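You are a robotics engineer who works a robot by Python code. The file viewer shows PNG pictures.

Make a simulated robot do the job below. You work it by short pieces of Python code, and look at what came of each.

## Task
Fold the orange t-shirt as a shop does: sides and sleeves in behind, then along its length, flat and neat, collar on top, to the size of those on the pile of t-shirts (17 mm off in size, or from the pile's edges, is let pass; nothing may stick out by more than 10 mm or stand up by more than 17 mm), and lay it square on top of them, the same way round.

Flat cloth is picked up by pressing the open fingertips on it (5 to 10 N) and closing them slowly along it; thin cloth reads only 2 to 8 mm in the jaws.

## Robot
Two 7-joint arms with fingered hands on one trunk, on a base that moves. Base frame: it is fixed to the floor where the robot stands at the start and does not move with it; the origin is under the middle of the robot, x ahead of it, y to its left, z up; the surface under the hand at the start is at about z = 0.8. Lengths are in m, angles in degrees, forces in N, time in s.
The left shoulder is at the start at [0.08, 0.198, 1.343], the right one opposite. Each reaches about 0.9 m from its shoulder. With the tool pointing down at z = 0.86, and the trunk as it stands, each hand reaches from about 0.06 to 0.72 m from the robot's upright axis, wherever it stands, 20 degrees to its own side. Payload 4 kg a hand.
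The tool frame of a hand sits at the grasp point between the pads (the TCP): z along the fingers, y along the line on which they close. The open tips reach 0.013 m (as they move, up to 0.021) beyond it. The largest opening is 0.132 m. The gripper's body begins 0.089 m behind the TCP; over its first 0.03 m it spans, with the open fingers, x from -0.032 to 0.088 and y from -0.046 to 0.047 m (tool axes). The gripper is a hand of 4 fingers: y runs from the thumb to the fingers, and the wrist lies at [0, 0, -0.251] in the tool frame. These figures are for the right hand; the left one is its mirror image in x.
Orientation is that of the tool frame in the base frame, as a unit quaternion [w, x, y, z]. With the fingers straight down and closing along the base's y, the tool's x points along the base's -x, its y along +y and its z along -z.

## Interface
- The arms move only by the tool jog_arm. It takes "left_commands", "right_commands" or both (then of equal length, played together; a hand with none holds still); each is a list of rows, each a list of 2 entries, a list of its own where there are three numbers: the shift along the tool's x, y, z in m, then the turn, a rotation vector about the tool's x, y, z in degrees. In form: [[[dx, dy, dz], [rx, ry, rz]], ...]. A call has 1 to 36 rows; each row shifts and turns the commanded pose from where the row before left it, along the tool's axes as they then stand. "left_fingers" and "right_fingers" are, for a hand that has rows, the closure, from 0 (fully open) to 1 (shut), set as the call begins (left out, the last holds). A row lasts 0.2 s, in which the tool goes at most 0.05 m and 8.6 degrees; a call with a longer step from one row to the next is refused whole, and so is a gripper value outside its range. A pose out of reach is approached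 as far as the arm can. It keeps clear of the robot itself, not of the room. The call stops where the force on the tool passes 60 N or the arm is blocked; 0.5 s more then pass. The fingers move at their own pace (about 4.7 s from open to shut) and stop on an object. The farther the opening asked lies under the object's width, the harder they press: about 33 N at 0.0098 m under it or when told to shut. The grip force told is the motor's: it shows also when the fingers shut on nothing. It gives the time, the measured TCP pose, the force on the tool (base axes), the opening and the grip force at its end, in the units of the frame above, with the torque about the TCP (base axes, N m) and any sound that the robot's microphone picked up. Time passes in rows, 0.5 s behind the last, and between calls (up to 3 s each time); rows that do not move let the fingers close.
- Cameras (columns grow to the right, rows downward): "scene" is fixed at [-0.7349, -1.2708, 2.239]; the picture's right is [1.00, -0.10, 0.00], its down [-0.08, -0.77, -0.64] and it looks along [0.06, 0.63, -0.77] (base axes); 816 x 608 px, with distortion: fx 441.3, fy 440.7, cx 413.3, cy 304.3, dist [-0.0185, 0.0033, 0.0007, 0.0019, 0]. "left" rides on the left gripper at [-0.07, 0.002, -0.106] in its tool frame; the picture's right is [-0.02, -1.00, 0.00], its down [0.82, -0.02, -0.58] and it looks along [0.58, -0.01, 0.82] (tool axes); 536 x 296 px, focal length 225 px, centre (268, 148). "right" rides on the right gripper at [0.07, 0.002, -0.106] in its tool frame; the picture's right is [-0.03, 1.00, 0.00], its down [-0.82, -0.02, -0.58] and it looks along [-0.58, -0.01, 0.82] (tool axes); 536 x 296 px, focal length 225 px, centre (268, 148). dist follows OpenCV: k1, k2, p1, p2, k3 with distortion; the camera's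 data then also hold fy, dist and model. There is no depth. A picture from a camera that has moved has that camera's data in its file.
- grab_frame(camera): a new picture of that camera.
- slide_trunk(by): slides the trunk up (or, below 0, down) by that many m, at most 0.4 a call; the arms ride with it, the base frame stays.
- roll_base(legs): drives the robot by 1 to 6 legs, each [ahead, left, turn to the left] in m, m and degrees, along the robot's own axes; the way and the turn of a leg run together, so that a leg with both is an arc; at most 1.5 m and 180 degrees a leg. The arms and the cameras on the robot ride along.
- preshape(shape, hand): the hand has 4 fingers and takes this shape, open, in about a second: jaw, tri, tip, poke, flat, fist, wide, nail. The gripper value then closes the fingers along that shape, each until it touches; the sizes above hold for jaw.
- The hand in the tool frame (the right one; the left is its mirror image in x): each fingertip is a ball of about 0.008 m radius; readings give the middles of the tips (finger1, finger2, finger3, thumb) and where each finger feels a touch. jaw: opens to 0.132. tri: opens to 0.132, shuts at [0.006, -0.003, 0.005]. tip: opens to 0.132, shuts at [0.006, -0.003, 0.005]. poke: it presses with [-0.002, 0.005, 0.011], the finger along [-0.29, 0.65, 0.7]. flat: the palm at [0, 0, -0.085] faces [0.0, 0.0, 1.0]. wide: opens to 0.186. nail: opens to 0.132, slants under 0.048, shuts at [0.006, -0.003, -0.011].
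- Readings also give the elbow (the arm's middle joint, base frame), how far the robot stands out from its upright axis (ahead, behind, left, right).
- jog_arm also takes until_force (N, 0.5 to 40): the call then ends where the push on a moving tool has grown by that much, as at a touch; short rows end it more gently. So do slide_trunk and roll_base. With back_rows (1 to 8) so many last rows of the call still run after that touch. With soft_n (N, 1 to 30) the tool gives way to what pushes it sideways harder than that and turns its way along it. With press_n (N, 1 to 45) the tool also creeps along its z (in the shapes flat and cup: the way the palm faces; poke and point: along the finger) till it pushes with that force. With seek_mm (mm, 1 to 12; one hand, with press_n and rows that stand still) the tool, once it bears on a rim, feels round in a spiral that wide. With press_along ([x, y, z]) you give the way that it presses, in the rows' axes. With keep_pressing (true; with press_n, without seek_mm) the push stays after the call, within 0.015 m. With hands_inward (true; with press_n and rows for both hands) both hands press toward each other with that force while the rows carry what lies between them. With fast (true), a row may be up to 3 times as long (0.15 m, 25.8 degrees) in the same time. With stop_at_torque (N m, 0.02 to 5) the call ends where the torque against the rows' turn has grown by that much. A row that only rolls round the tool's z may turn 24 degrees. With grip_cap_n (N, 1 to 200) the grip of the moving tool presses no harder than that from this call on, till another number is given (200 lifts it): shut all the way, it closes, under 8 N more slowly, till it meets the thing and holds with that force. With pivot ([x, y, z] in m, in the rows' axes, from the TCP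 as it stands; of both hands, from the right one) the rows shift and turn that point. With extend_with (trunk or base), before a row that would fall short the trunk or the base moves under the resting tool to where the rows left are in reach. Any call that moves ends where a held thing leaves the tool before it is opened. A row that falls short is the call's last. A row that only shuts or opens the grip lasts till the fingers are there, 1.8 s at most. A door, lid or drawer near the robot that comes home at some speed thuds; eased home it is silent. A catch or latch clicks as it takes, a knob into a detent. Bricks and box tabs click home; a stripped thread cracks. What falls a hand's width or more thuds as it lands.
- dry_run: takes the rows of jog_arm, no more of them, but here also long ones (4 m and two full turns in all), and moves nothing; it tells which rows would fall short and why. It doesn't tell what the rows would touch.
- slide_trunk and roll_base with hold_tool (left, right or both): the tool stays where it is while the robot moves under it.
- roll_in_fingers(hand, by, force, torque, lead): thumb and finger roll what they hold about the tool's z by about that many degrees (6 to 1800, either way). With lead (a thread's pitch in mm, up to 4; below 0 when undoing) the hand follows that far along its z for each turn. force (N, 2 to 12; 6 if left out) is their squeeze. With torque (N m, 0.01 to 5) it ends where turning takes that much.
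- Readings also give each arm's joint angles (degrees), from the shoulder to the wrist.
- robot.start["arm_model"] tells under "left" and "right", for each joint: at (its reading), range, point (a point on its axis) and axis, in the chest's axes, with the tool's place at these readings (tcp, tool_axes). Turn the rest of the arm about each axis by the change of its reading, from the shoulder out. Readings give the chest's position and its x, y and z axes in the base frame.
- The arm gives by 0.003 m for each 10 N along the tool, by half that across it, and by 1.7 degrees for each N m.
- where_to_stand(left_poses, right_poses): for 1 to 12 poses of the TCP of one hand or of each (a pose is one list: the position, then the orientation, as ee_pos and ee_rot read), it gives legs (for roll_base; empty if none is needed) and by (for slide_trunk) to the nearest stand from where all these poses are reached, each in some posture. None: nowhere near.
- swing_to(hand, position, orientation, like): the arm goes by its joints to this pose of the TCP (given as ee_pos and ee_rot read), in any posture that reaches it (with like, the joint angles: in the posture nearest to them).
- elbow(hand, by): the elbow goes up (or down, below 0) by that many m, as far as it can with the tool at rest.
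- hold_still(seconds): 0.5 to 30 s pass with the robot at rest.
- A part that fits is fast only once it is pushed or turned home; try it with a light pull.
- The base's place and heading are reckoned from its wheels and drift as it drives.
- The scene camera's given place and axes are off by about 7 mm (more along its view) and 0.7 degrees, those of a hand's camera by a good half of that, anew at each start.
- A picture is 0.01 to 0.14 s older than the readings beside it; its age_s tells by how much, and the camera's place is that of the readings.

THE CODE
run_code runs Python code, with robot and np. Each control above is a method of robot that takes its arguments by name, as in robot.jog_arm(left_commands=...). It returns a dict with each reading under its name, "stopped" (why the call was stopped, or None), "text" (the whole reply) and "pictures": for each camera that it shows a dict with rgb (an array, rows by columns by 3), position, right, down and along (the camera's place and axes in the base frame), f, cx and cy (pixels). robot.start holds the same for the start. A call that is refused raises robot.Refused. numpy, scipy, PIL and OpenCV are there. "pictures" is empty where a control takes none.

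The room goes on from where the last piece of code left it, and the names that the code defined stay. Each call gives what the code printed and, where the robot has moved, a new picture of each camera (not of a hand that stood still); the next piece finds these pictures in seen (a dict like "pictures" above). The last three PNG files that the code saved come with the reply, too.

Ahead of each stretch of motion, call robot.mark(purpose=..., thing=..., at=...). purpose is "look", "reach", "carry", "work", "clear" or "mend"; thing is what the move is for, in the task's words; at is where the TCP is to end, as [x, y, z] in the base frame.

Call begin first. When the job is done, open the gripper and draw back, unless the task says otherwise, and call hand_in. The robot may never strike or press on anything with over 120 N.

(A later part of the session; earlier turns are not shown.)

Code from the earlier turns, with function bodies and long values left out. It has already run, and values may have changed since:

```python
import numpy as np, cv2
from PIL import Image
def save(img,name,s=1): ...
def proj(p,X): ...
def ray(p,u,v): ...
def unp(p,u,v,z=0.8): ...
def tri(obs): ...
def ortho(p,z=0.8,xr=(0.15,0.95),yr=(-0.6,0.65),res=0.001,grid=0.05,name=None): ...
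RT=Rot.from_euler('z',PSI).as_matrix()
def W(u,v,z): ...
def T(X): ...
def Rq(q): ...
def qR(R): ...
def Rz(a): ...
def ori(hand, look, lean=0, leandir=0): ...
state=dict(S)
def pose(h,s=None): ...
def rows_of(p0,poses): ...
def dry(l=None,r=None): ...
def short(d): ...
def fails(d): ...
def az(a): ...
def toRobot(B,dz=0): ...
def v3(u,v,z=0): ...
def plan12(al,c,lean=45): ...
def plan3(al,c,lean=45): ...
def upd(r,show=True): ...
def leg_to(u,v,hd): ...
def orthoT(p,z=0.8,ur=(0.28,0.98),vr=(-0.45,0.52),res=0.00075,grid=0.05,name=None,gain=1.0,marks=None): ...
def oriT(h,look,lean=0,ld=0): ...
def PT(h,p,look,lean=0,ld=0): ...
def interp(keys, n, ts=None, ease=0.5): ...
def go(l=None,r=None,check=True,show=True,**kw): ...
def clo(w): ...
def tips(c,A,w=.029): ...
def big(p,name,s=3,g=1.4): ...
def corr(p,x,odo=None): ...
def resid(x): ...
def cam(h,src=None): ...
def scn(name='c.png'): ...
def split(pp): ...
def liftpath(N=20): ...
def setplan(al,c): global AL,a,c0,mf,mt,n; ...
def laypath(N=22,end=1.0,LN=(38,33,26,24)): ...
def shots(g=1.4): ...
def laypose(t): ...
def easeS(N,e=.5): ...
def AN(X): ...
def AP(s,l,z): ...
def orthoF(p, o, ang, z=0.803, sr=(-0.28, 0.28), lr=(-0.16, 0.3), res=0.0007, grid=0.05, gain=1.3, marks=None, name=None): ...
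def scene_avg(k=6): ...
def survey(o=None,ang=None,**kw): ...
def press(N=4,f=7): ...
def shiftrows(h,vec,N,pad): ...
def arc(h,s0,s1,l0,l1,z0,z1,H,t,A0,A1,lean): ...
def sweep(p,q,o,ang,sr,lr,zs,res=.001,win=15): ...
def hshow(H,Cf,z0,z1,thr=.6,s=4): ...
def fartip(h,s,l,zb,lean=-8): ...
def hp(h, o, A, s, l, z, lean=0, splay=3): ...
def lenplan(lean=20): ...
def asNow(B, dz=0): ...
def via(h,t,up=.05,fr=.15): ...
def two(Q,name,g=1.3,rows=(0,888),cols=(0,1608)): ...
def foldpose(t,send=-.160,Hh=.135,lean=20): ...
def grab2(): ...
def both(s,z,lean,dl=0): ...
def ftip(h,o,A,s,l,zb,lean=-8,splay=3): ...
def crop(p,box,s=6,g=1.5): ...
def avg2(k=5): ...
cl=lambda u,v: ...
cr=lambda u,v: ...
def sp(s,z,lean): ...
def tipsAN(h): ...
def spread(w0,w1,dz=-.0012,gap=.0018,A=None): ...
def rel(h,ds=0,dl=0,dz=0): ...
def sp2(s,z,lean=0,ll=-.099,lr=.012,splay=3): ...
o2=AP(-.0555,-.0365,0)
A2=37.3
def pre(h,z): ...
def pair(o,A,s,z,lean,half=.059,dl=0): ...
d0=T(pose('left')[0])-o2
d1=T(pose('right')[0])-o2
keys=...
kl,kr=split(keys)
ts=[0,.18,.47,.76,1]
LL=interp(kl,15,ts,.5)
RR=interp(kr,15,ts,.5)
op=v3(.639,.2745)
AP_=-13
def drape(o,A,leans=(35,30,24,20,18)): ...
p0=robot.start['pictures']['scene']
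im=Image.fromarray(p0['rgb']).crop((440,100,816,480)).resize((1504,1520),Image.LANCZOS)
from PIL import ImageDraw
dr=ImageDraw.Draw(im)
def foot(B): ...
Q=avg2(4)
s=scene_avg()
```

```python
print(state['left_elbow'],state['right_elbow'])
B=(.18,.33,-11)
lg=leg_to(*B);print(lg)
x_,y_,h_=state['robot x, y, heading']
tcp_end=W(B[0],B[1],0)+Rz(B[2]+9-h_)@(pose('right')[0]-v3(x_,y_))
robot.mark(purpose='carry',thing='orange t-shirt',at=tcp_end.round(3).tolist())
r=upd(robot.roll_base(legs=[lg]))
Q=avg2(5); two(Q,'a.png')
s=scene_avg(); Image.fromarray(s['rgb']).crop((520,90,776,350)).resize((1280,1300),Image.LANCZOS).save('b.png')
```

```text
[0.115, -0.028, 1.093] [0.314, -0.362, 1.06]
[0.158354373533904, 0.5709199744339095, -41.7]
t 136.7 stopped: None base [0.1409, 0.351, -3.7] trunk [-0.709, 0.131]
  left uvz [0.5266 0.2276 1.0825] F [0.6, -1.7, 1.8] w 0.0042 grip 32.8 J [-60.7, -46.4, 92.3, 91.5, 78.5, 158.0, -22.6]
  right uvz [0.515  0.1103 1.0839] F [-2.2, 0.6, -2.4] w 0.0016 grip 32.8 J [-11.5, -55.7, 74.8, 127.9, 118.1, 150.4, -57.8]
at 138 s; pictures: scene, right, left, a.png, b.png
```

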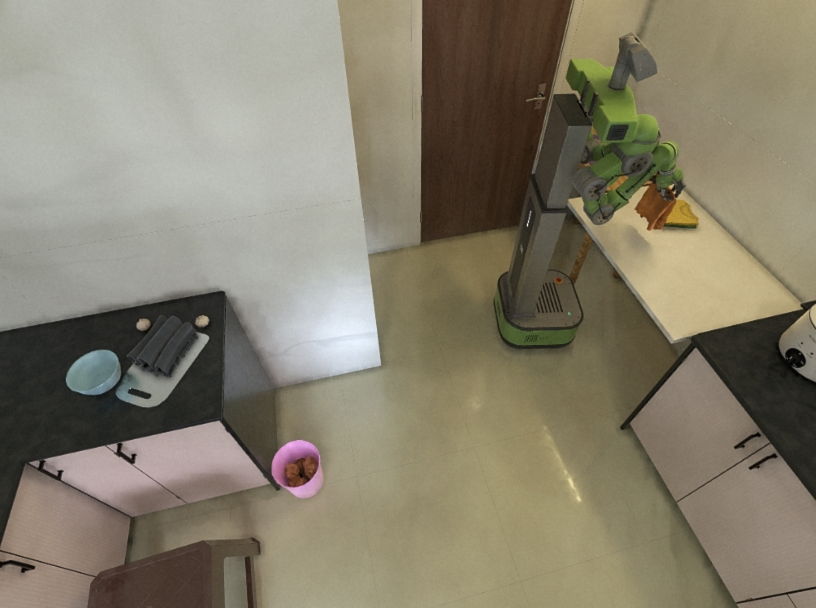

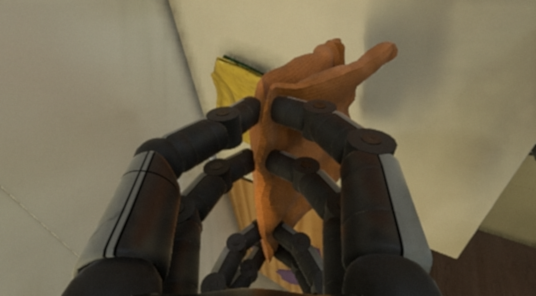

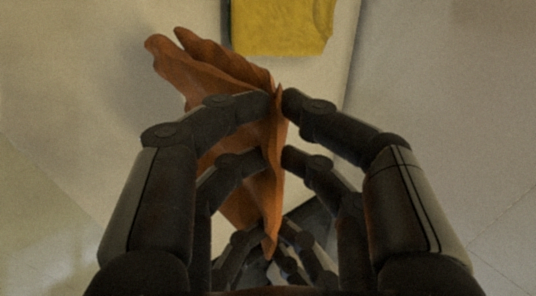

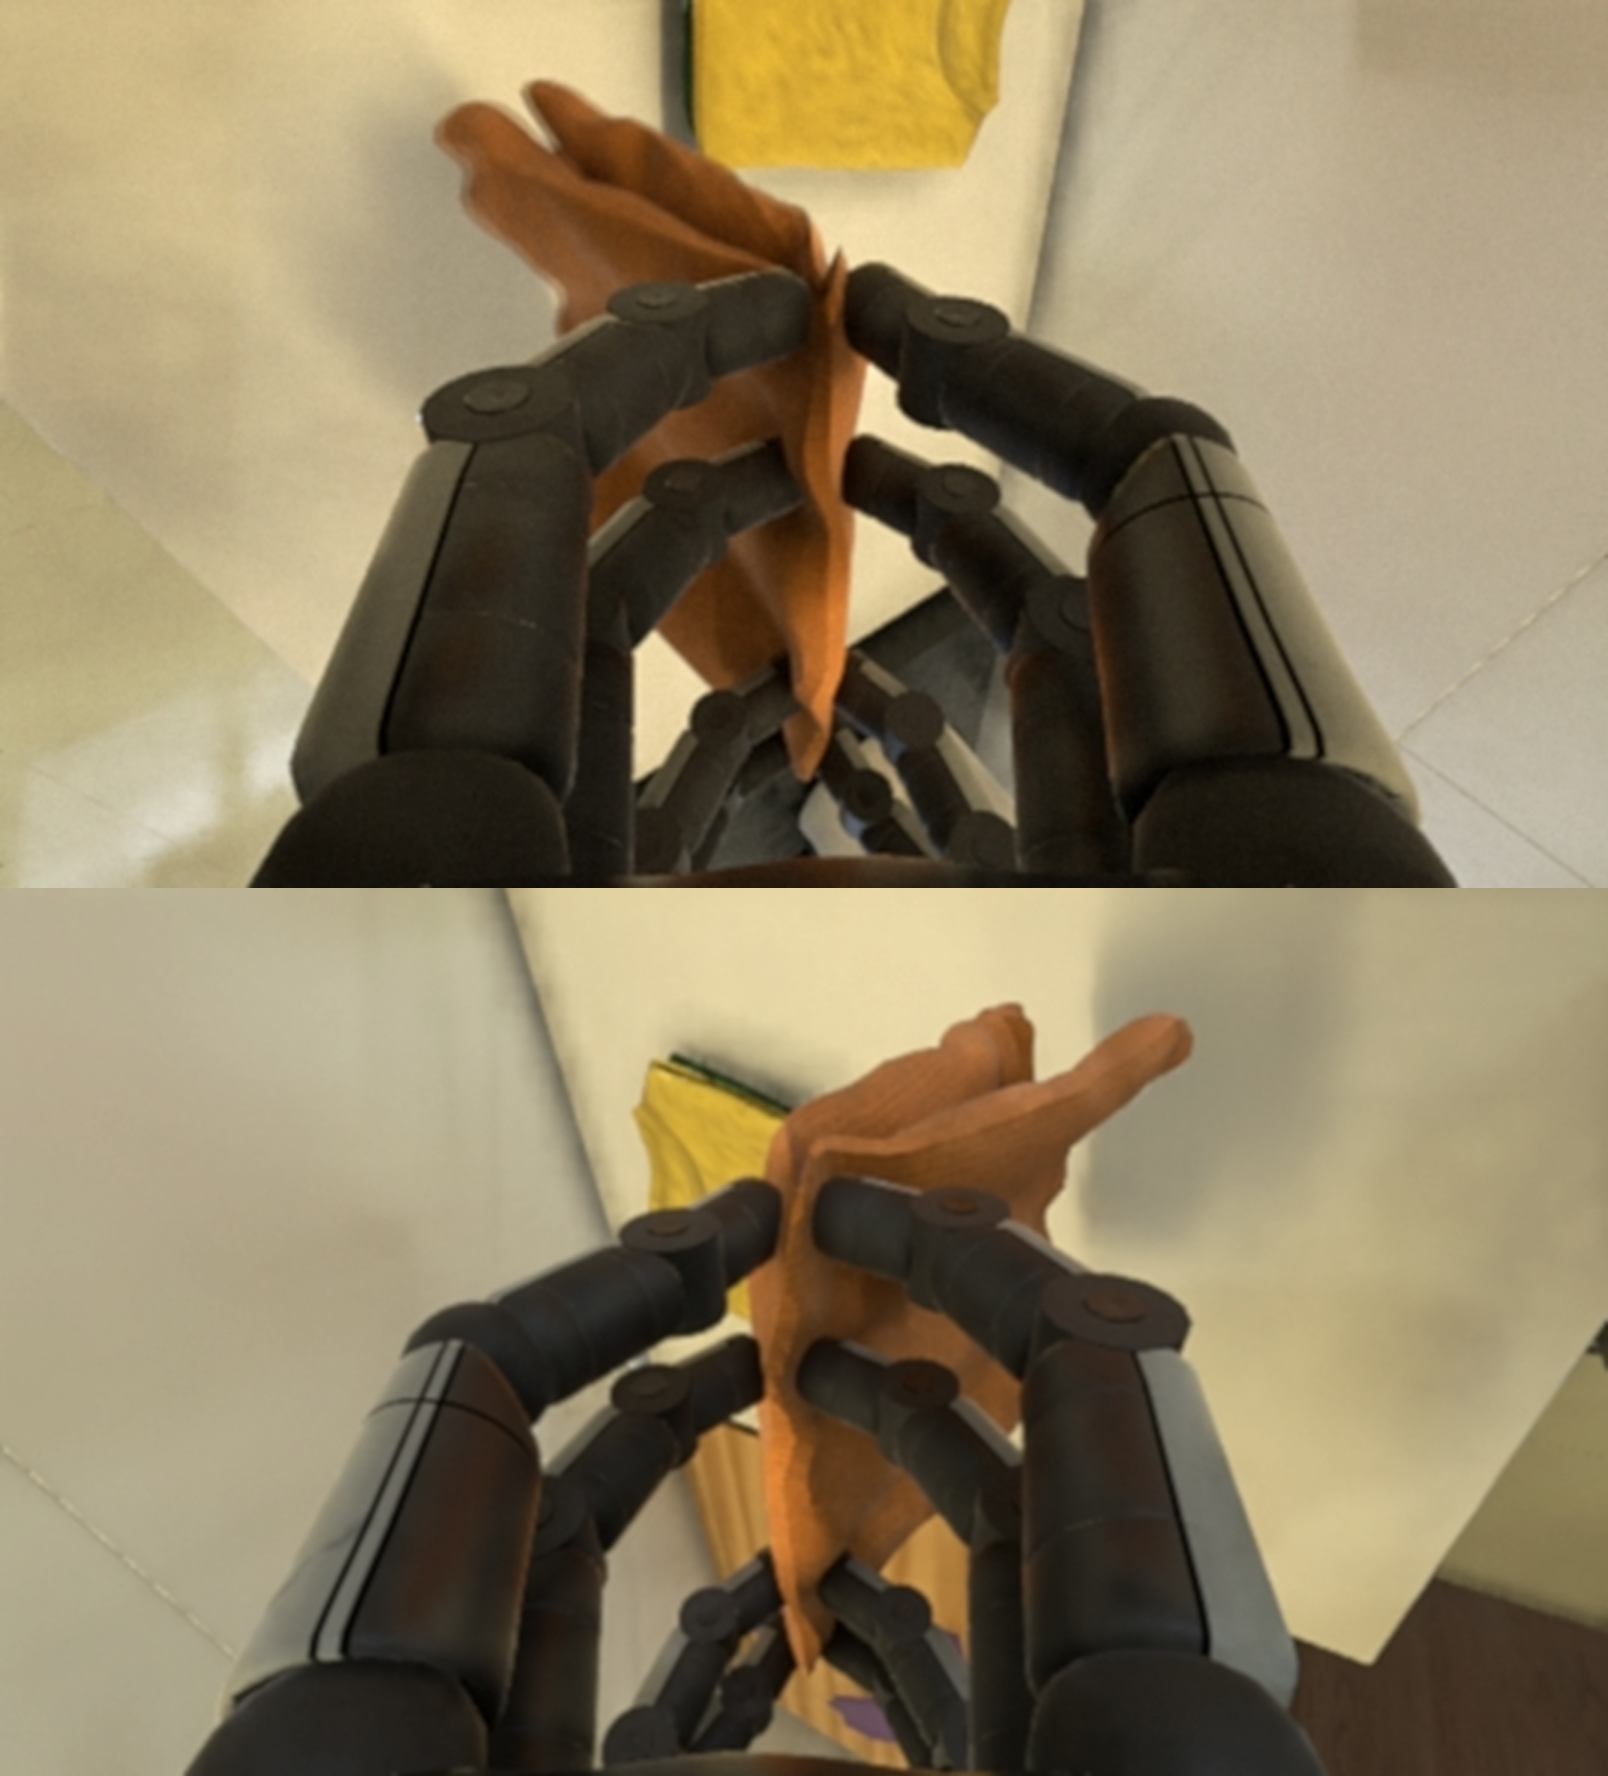

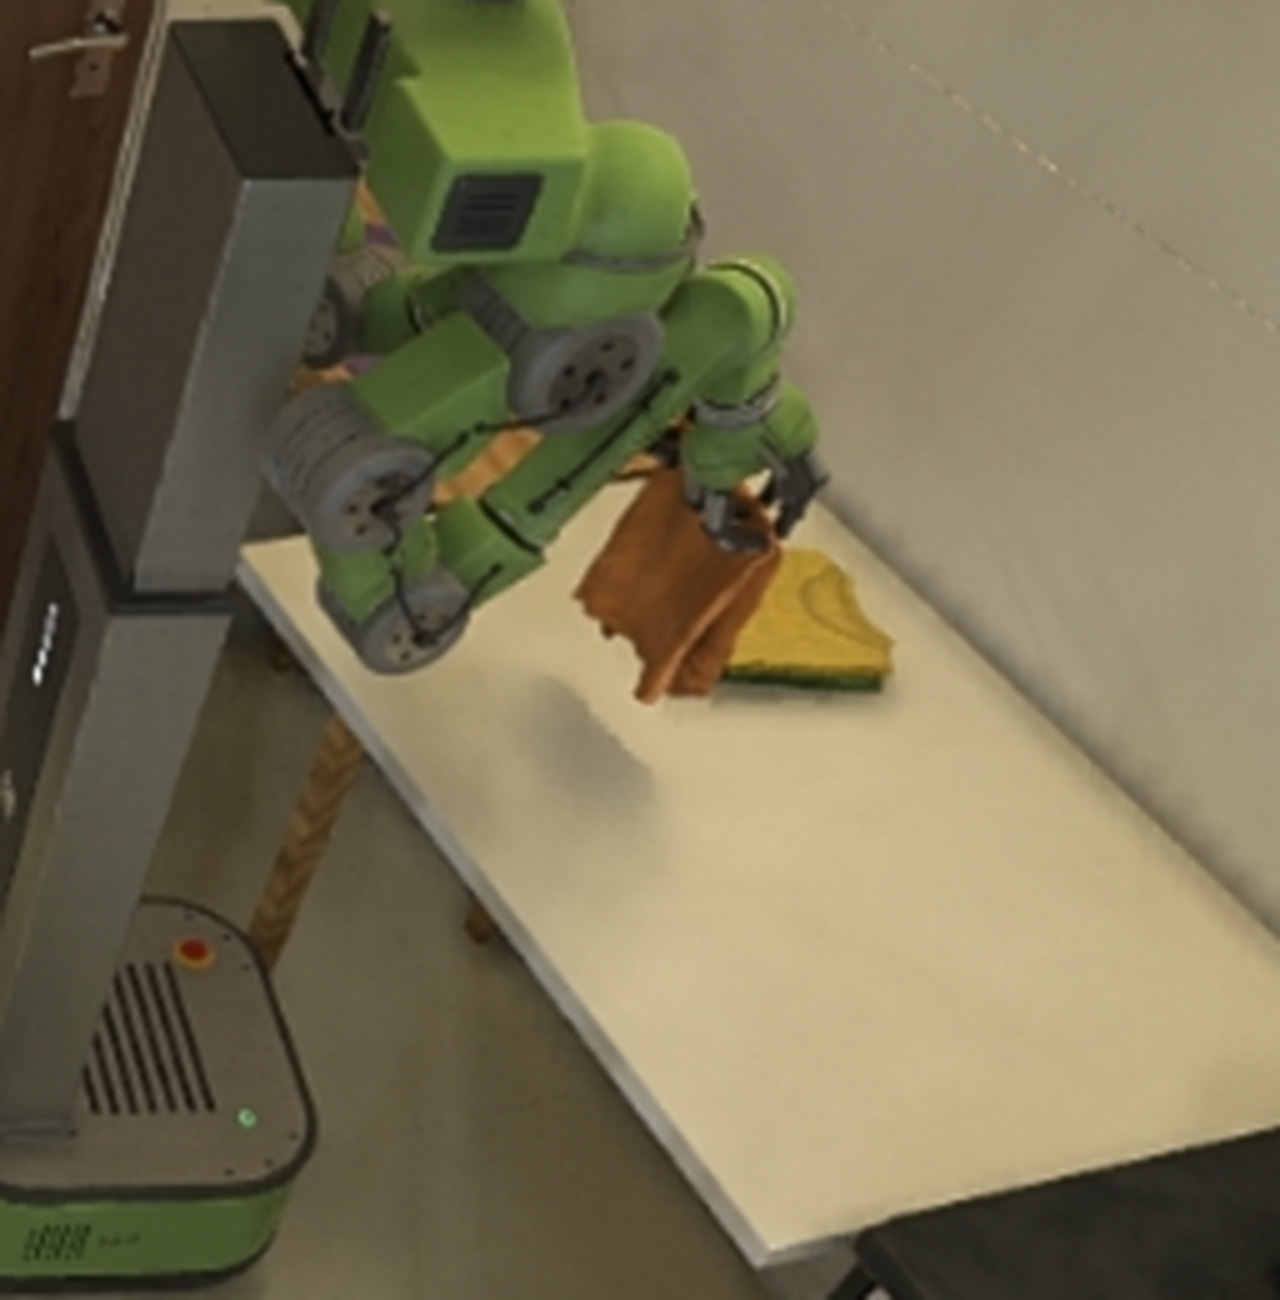

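```python
Q=avg2(5);S=scene_avg();Qa=dict(Q);Qa['scene']=S
mk=[[(.618,.187),(.66,.362),(.855,.325),(.857,.275),(.835,.173),(.81,.143)]]
ims=[orthoT(Qa[h],z=.828,ur=(.55,.95),vr=(.08,.42),res=.0006,gain=1.2,marks=mk) for h in('left','right','scene')]
Image.fromarray(np.hstack(ims)).save('a.png')
two(Q,'b.png',rows=(0,500),cols=(300,1300))
om=(T(pose('left')[0])+T(pose('right')[0]))/2;dv=T(pose('left')[0])-T(pose('right')[0]);Ah=np.degrees(np.arctan2(dv[1],dv[0]))-90
print(om,Ah,np.linalg.norm(dv))
def loc(X): d=T(X)-om; return np.array([d@az(Ah),d@az(Ah-90),d[2]]).round(3)
for nm,obs in dict(hemR=[(S,649.6,230),(Q['right'],392,47)],colR=[(S,662.4,228.6),(Q['right'],338,39)],hemL=[(S,635.4,209),(Q['left'],149,42)]).items():
    X,e=tri(obs);print(nm,loc(X),e)
def onl(p,u,v,l):
    d=T(ray(p,u,v));c=T(p['position'])-om;nn=az(Ah-90);t=(l-c@nn)/(d@nn);x=c+t*d;return np.array([x@az(Ah),x@nn,x[2]]).round(3)
print('hemL',onl(Q['left'],149,42,-.085),'colL',onl(Q['left'],178,27,-.085),'hemR',onl(Q['right'],392,47,.082),'colR',onl(Q['right'],338,39,.082))
```

```text
[0.52079303 0.1689602  1.0832    ] -5.644953975230393 0.11791038970336752
hemR [-0.034  0.077 -0.185] [array([-0.2, -0.1]), array([-0.4, -0.7])]
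colR [ 0.022  0.081 -0.18 ] [array([-0.5, -0.1]), array([-1.2, -1.3])]
hemL [-0.029 -0.072 -0.184] [array([0., 0.]), array([-0.1, -0. ])]
hemL [-0.037 -0.085 -0.125] colL [-0.001 -0.085 -0.173] hemR [-0.037  0.082 -0.16 ] colR [ 0.018  0.082 -0.172]
at 138 s; pictures: a.png, b.png
```

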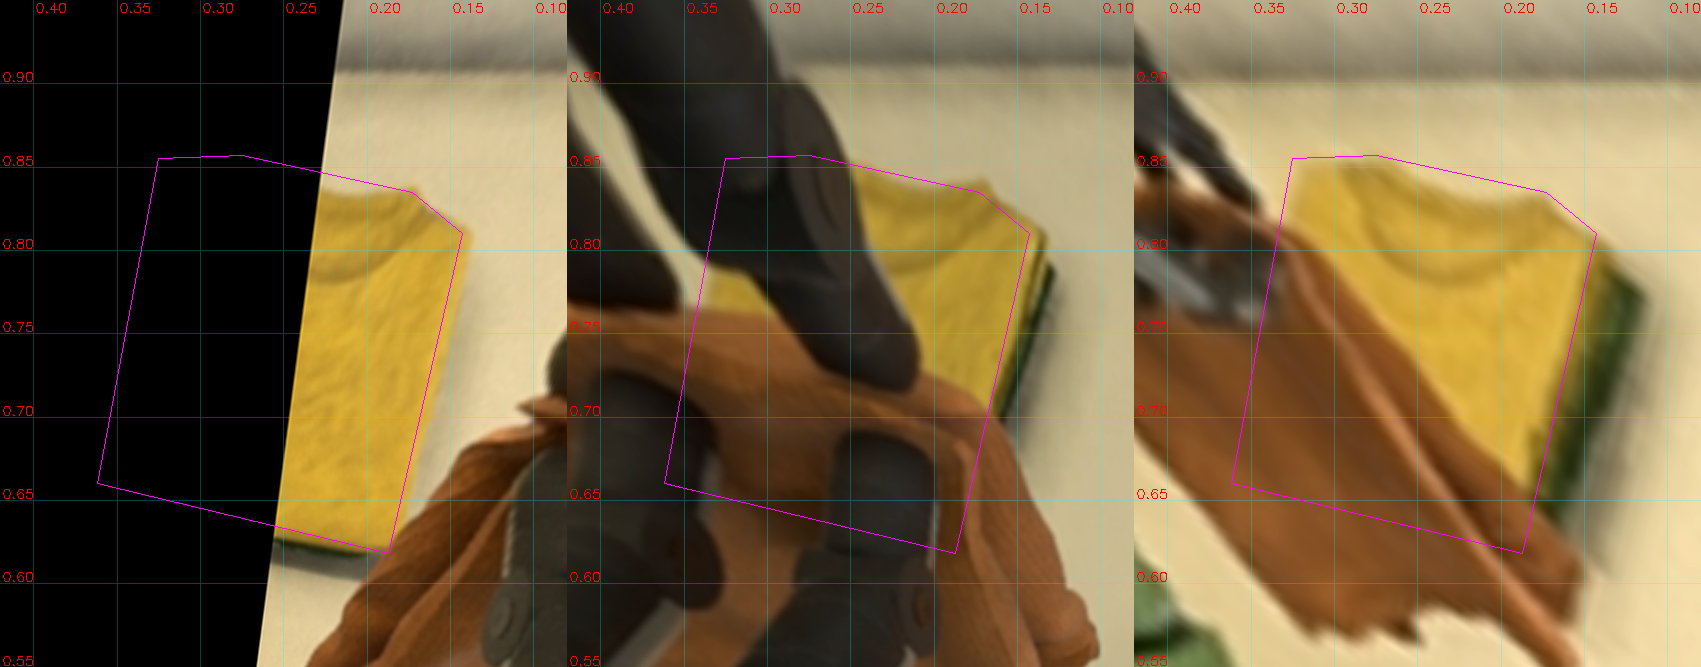

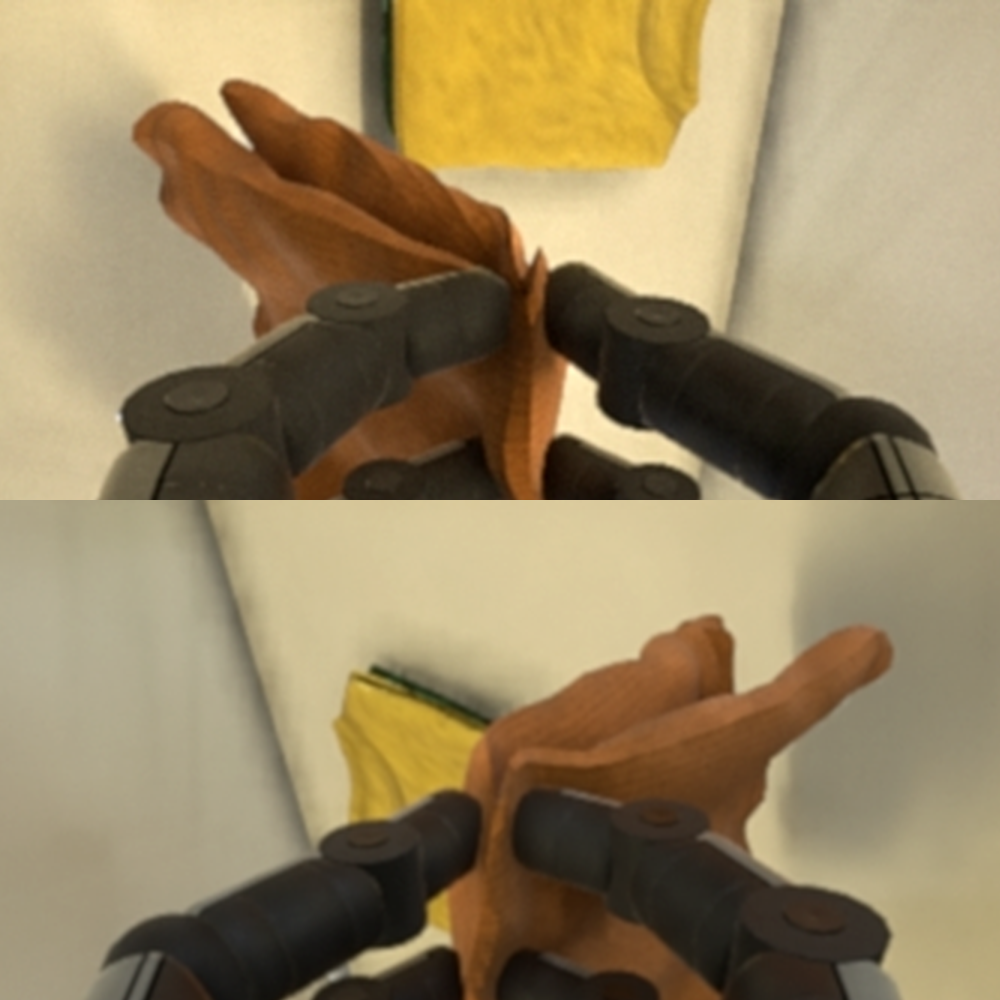

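```python
op=v3(.638,.2725);AP_=-13
kl,kr=split([(pose('left'),pose('right')),pair(op,AP_,.0,1.08,35)])
L=interp(kl,10,None,.8);R=interp(kr,10,None,.8)
robot.mark(purpose='carry',thing='orange t-shirt',at=R[-1][0].round(3).tolist())
r=go(L,R)
Q=avg2(6);S=scene_avg();Qa=dict(Q);Qa['scene']=S;Qp1=Qa
two(Q,'a.png')
def orthoP(p,z=.83,sr=(-.05,.28),lr=(-.13,.13),res=.0004,gain=1.2,marks=None,grid=.05):
    A=az(AP_);N=az(AP_-90)
    ss=np.arange(sr[1],sr[0],-res);ls=np.arange(lr[0],lr[1],res)
    SS,LL=np.meshgrid(ss,ls,indexing='ij')
    X=(v3(op[0],op[1],z)+SS[...,None]*A+LL[...,None]*N)@RT.T
    uv=proj(p,X).astype(np.float32)
    im=cv2.remap(p['rgb'],uv[...,0]-.5,uv[...,1]-.5,cv2.INTER_CUBIC)
    im=np.ascontiguousarray(np.clip(im*float(gain),0,255).astype(np.uint8));ov=im.copy()
    for q in np.arange(np.ceil(sr[0]/grid)*grid,sr[1],grid):
        r_=int(round((sr[1]-q)/res));cv2.line(ov,(0,r_),(im.shape[1],r_),(0,255,255),1)
        for w in(im,ov):cv2.putText(w,'%.2f'%q,(2,r_-2),0,.45,(0,0,255),1)
    for q in np.arange(np.ceil(lr[0]/grid)*grid,lr[1],grid):
        c=int(round((q-lr[0])/res));cv2.line(ov,(c,0),(c,im.shape[0]),(0,255,255),1)
        for w in(im,ov):cv2.putText(w,'%.2f'%q,(c+2,12),0,.45,(0,0,255),1)
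    im=cv2.addWeighted(im,.75,ov,.25,0)
    for poly in(marks or []):
        pts=np.array([[(q[1]-lr[0])/res,(sr[1]-q[0])/res] for q in poly]).round().astype(np.int32)
        if len(pts)==1: cv2.circle(im,tuple(int(x) for x in pts[0]),4,(255,0,255),1)
        else: cv2.polylines(im,[pts],True,(255,0,255),1)
    return im
def PP(X): d=T(X)-op; return np.array([d@az(AP_),d@az(AP_-90),d[2]]).round(4)
def trio(Qa,name,keys=('left','right','scene'),**kw): Image.fromarray(np.hstack([orthoP(Qa[h],**kw) for h in keys])).save(name)
trio(Qa,'b.png')
print(PP(Q['left']['position']),PP(Q['right']['position']))
```

```text
t 141.0 stopped: None base [0.1396, 0.35, -3.7] trunk [-0.703, 0.137]
  left uvz [0.6502 0.3276 1.0804] F [0.8, -2.0, 0.8] w 0.0042 grip 32.4 J [-20.3, -38.3, 77.7, 106.3, 112.9, 144.6, -44.4]
  right uvz [0.6231 0.2128 1.0806] F [-2.6, -0.2, -0.2] w 0.0013 grip 33.1 J [-38.2, -30.6, 79.4, 94.1, 103.0, 144.8, -32.4]
[-0.0663 -0.1308  1.1627] [-0.0663  0.1397  1.1622]
at 143 s; pictures: scene, right, left, a.png, b.png
```

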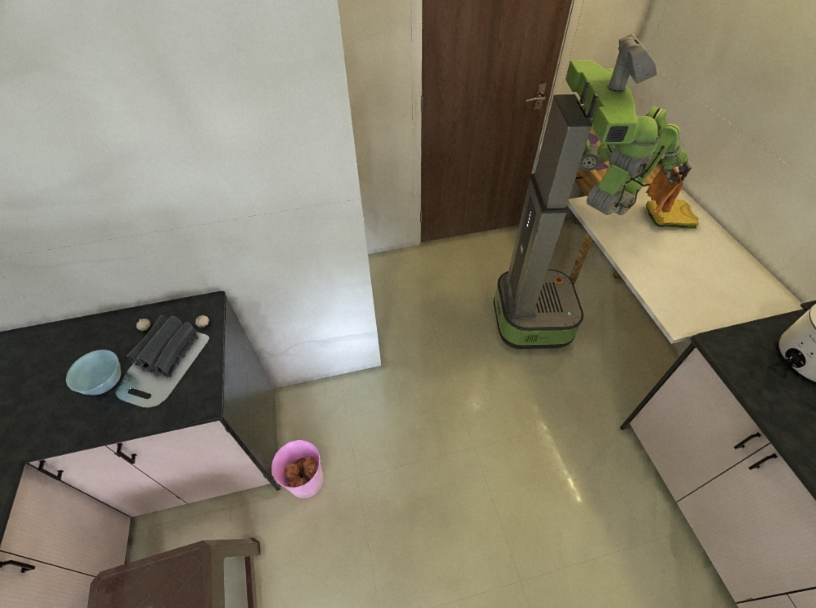

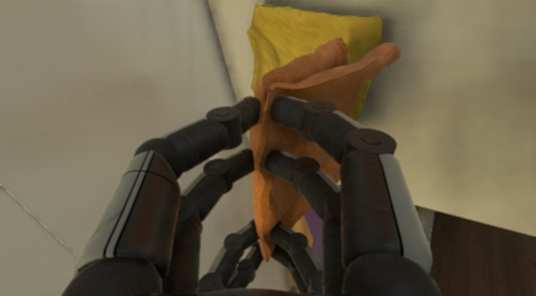

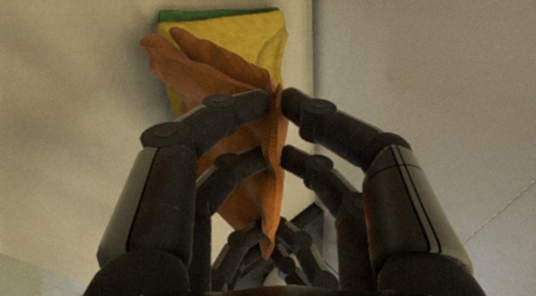

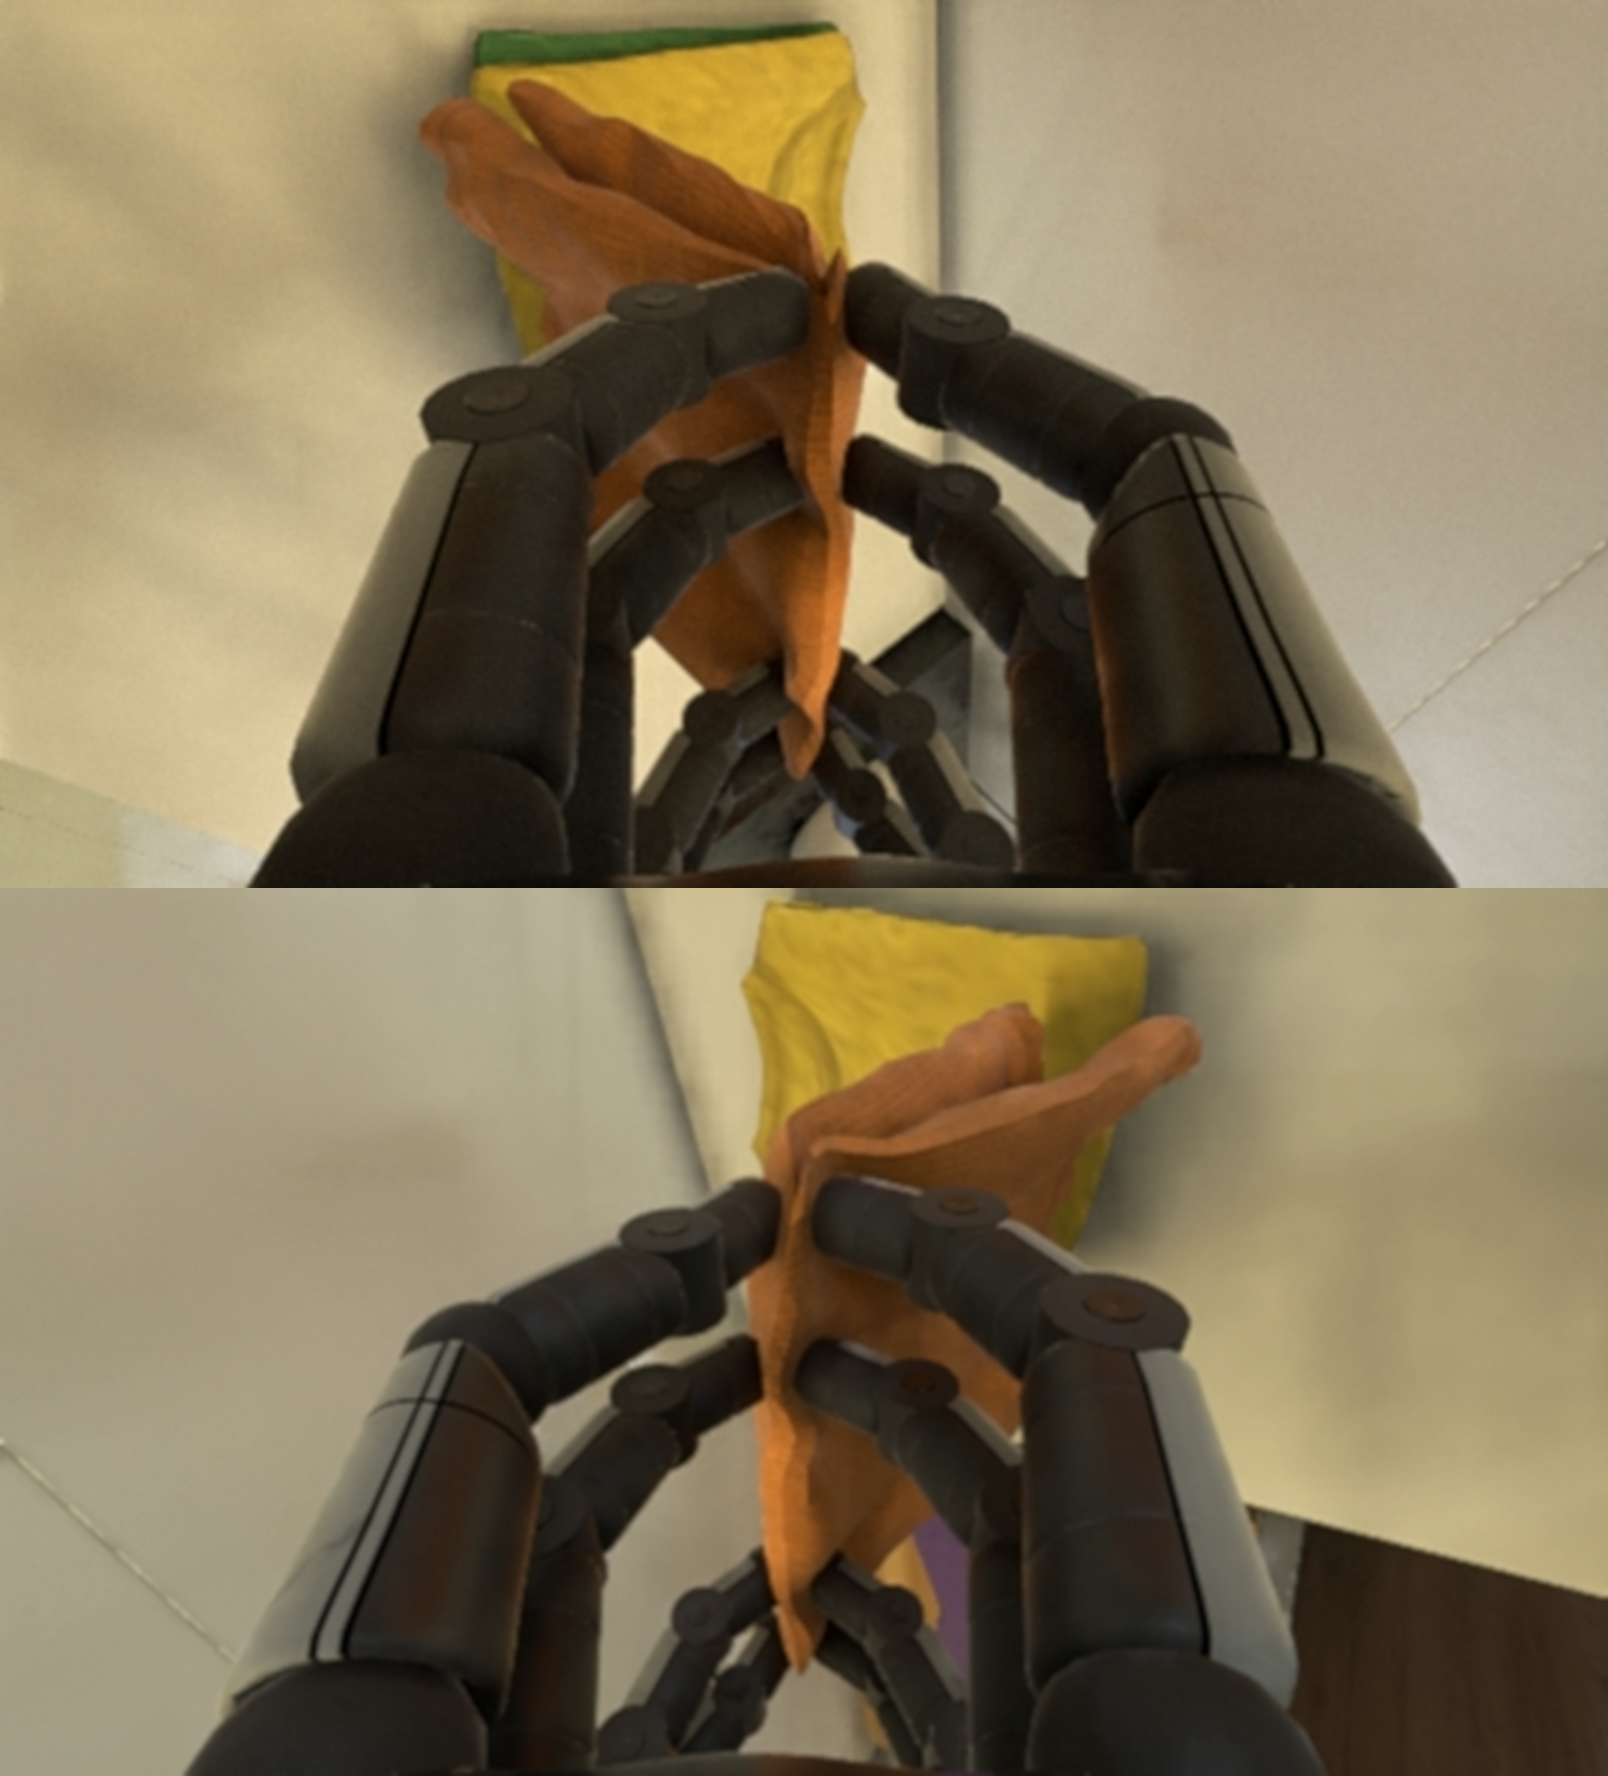

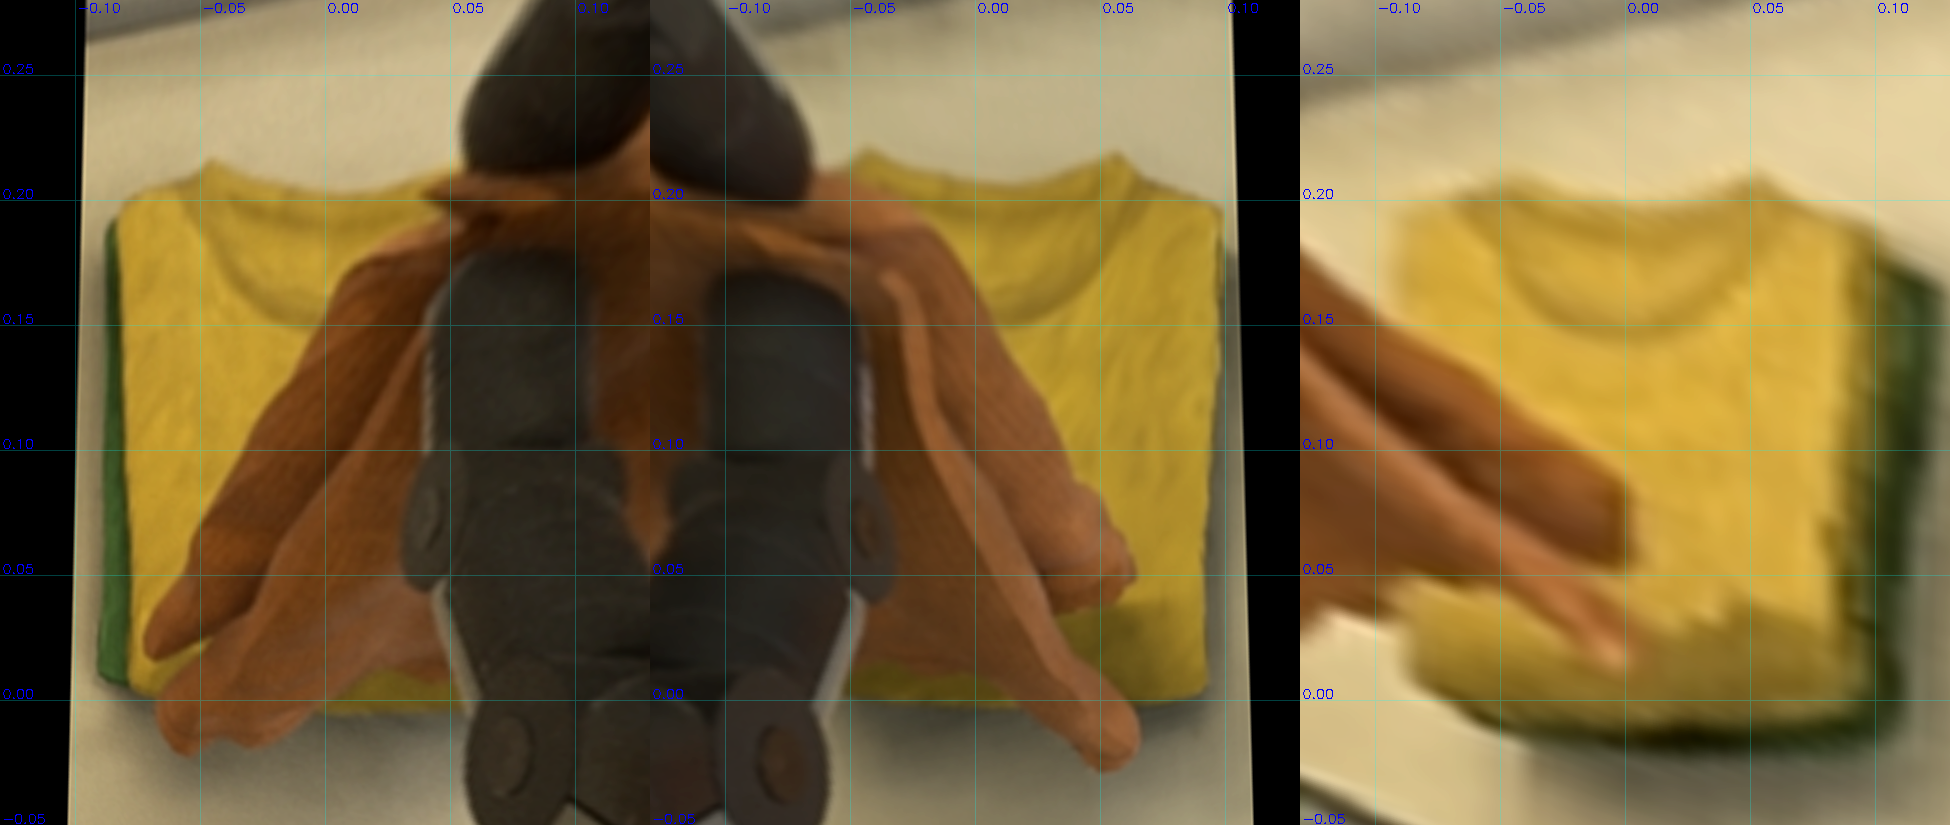

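```python
for h,(u_,v_) in (('left',(939/3,100/3)),('left',(941/3,250/3)),('right',(650/3,(1000-888)/3))): print(T(unp(Q[h],u_,v_,.8)).round(3))
DL=.005
def pk(s,z,ln,dl=None): return pair(op,AP_,s,z,ln,dl=DL if dl is None else dl)
for l0,l1 in[(50,45),(50,35),(45,30),(55,55),(40,25)]:
    ks=[pk(.12,1.075,(35+l0)/2),pk(.235,1.05,l0),pk(.245,1.005,l0),pk(.19,.995,l0),pk(.11,.94,l0*.7+l1*.3),pk(.045,.875,l0*.2+l1*.8),pk(.015,.848,l1),pk(-.02,.85,l1)]
    kl,kr=split(ks);print(l0,l1,short(dry(kl,kr))[:600])
```

```text
[0.945 0.238 0.8  ]
[0.944 0.123 0.8  ]
[0.953 0.167 0.8  ]
50 45 every row is in reach
50 35 every row is in reach
45 30 every row is in reach
55 55 every row is in reach
40 25 every row is in reach
at 143 s; pictures: scene
```

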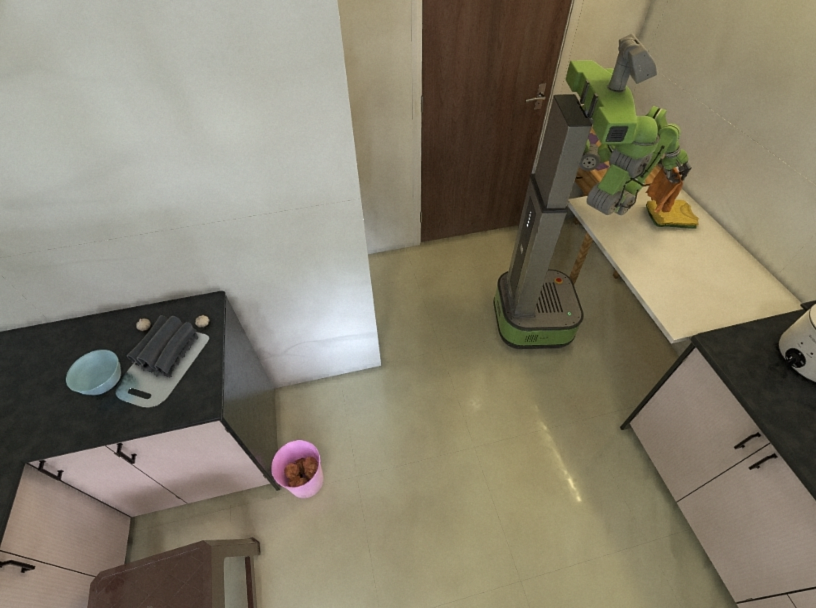

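```python
kl,kr=split([(pose('left'),pose('right')),pk(.14,1.075,44),pk(.225,1.06,49.5),pk(.245,1.04,50)])
ts=[0,.5,.85,1]
L=interp(kl,15,ts,.8);R=interp(kr,15,ts,.8)
robot.mark(purpose='carry',thing='orange t-shirt',at=R[-1][0].round(3).tolist())
r=go(L,R)
Q=avg2(5);S=scene_avg();Qa=dict(Q);Qa['scene']=S
two(Q,'a.png')
def sc(S,name,box=(630,150,730,250),k=12): Image.fromarray(S['rgb']).crop(box).resize(((box[2]-box[0])*k,(box[3]-box[1])*k),Image.LANCZOS).save(name)
sc(S,'b.png')
print(PP(pose('left')[0]),PP(pose('right')[0]))
```

```text
t 147.0 stopped: None base [0.1396, 0.35, -3.7] trunk [-0.703, 0.137]
  left uvz [0.8877 0.2687 1.0408] F [-0.5, -1.9, 3.2] w 0.0042 grip 32.5 J [-11.0, 5.7, 40.7, 83.3, 146.3, 95.5, -20.8]
  right uvz [0.8625 0.1551 1.041 ] F [-3.1, -1.2, -2.3] w 0.0013 grip 33.3 J [-22.3, 9.5, 41.2, 76.0, 137.6, 93.6, -10.8]
[ 0.2441 -0.0525  1.0408] [0.2451 0.0639 1.041 ]
at 148 s; pictures: scene, right, left, a.png, b.png
```

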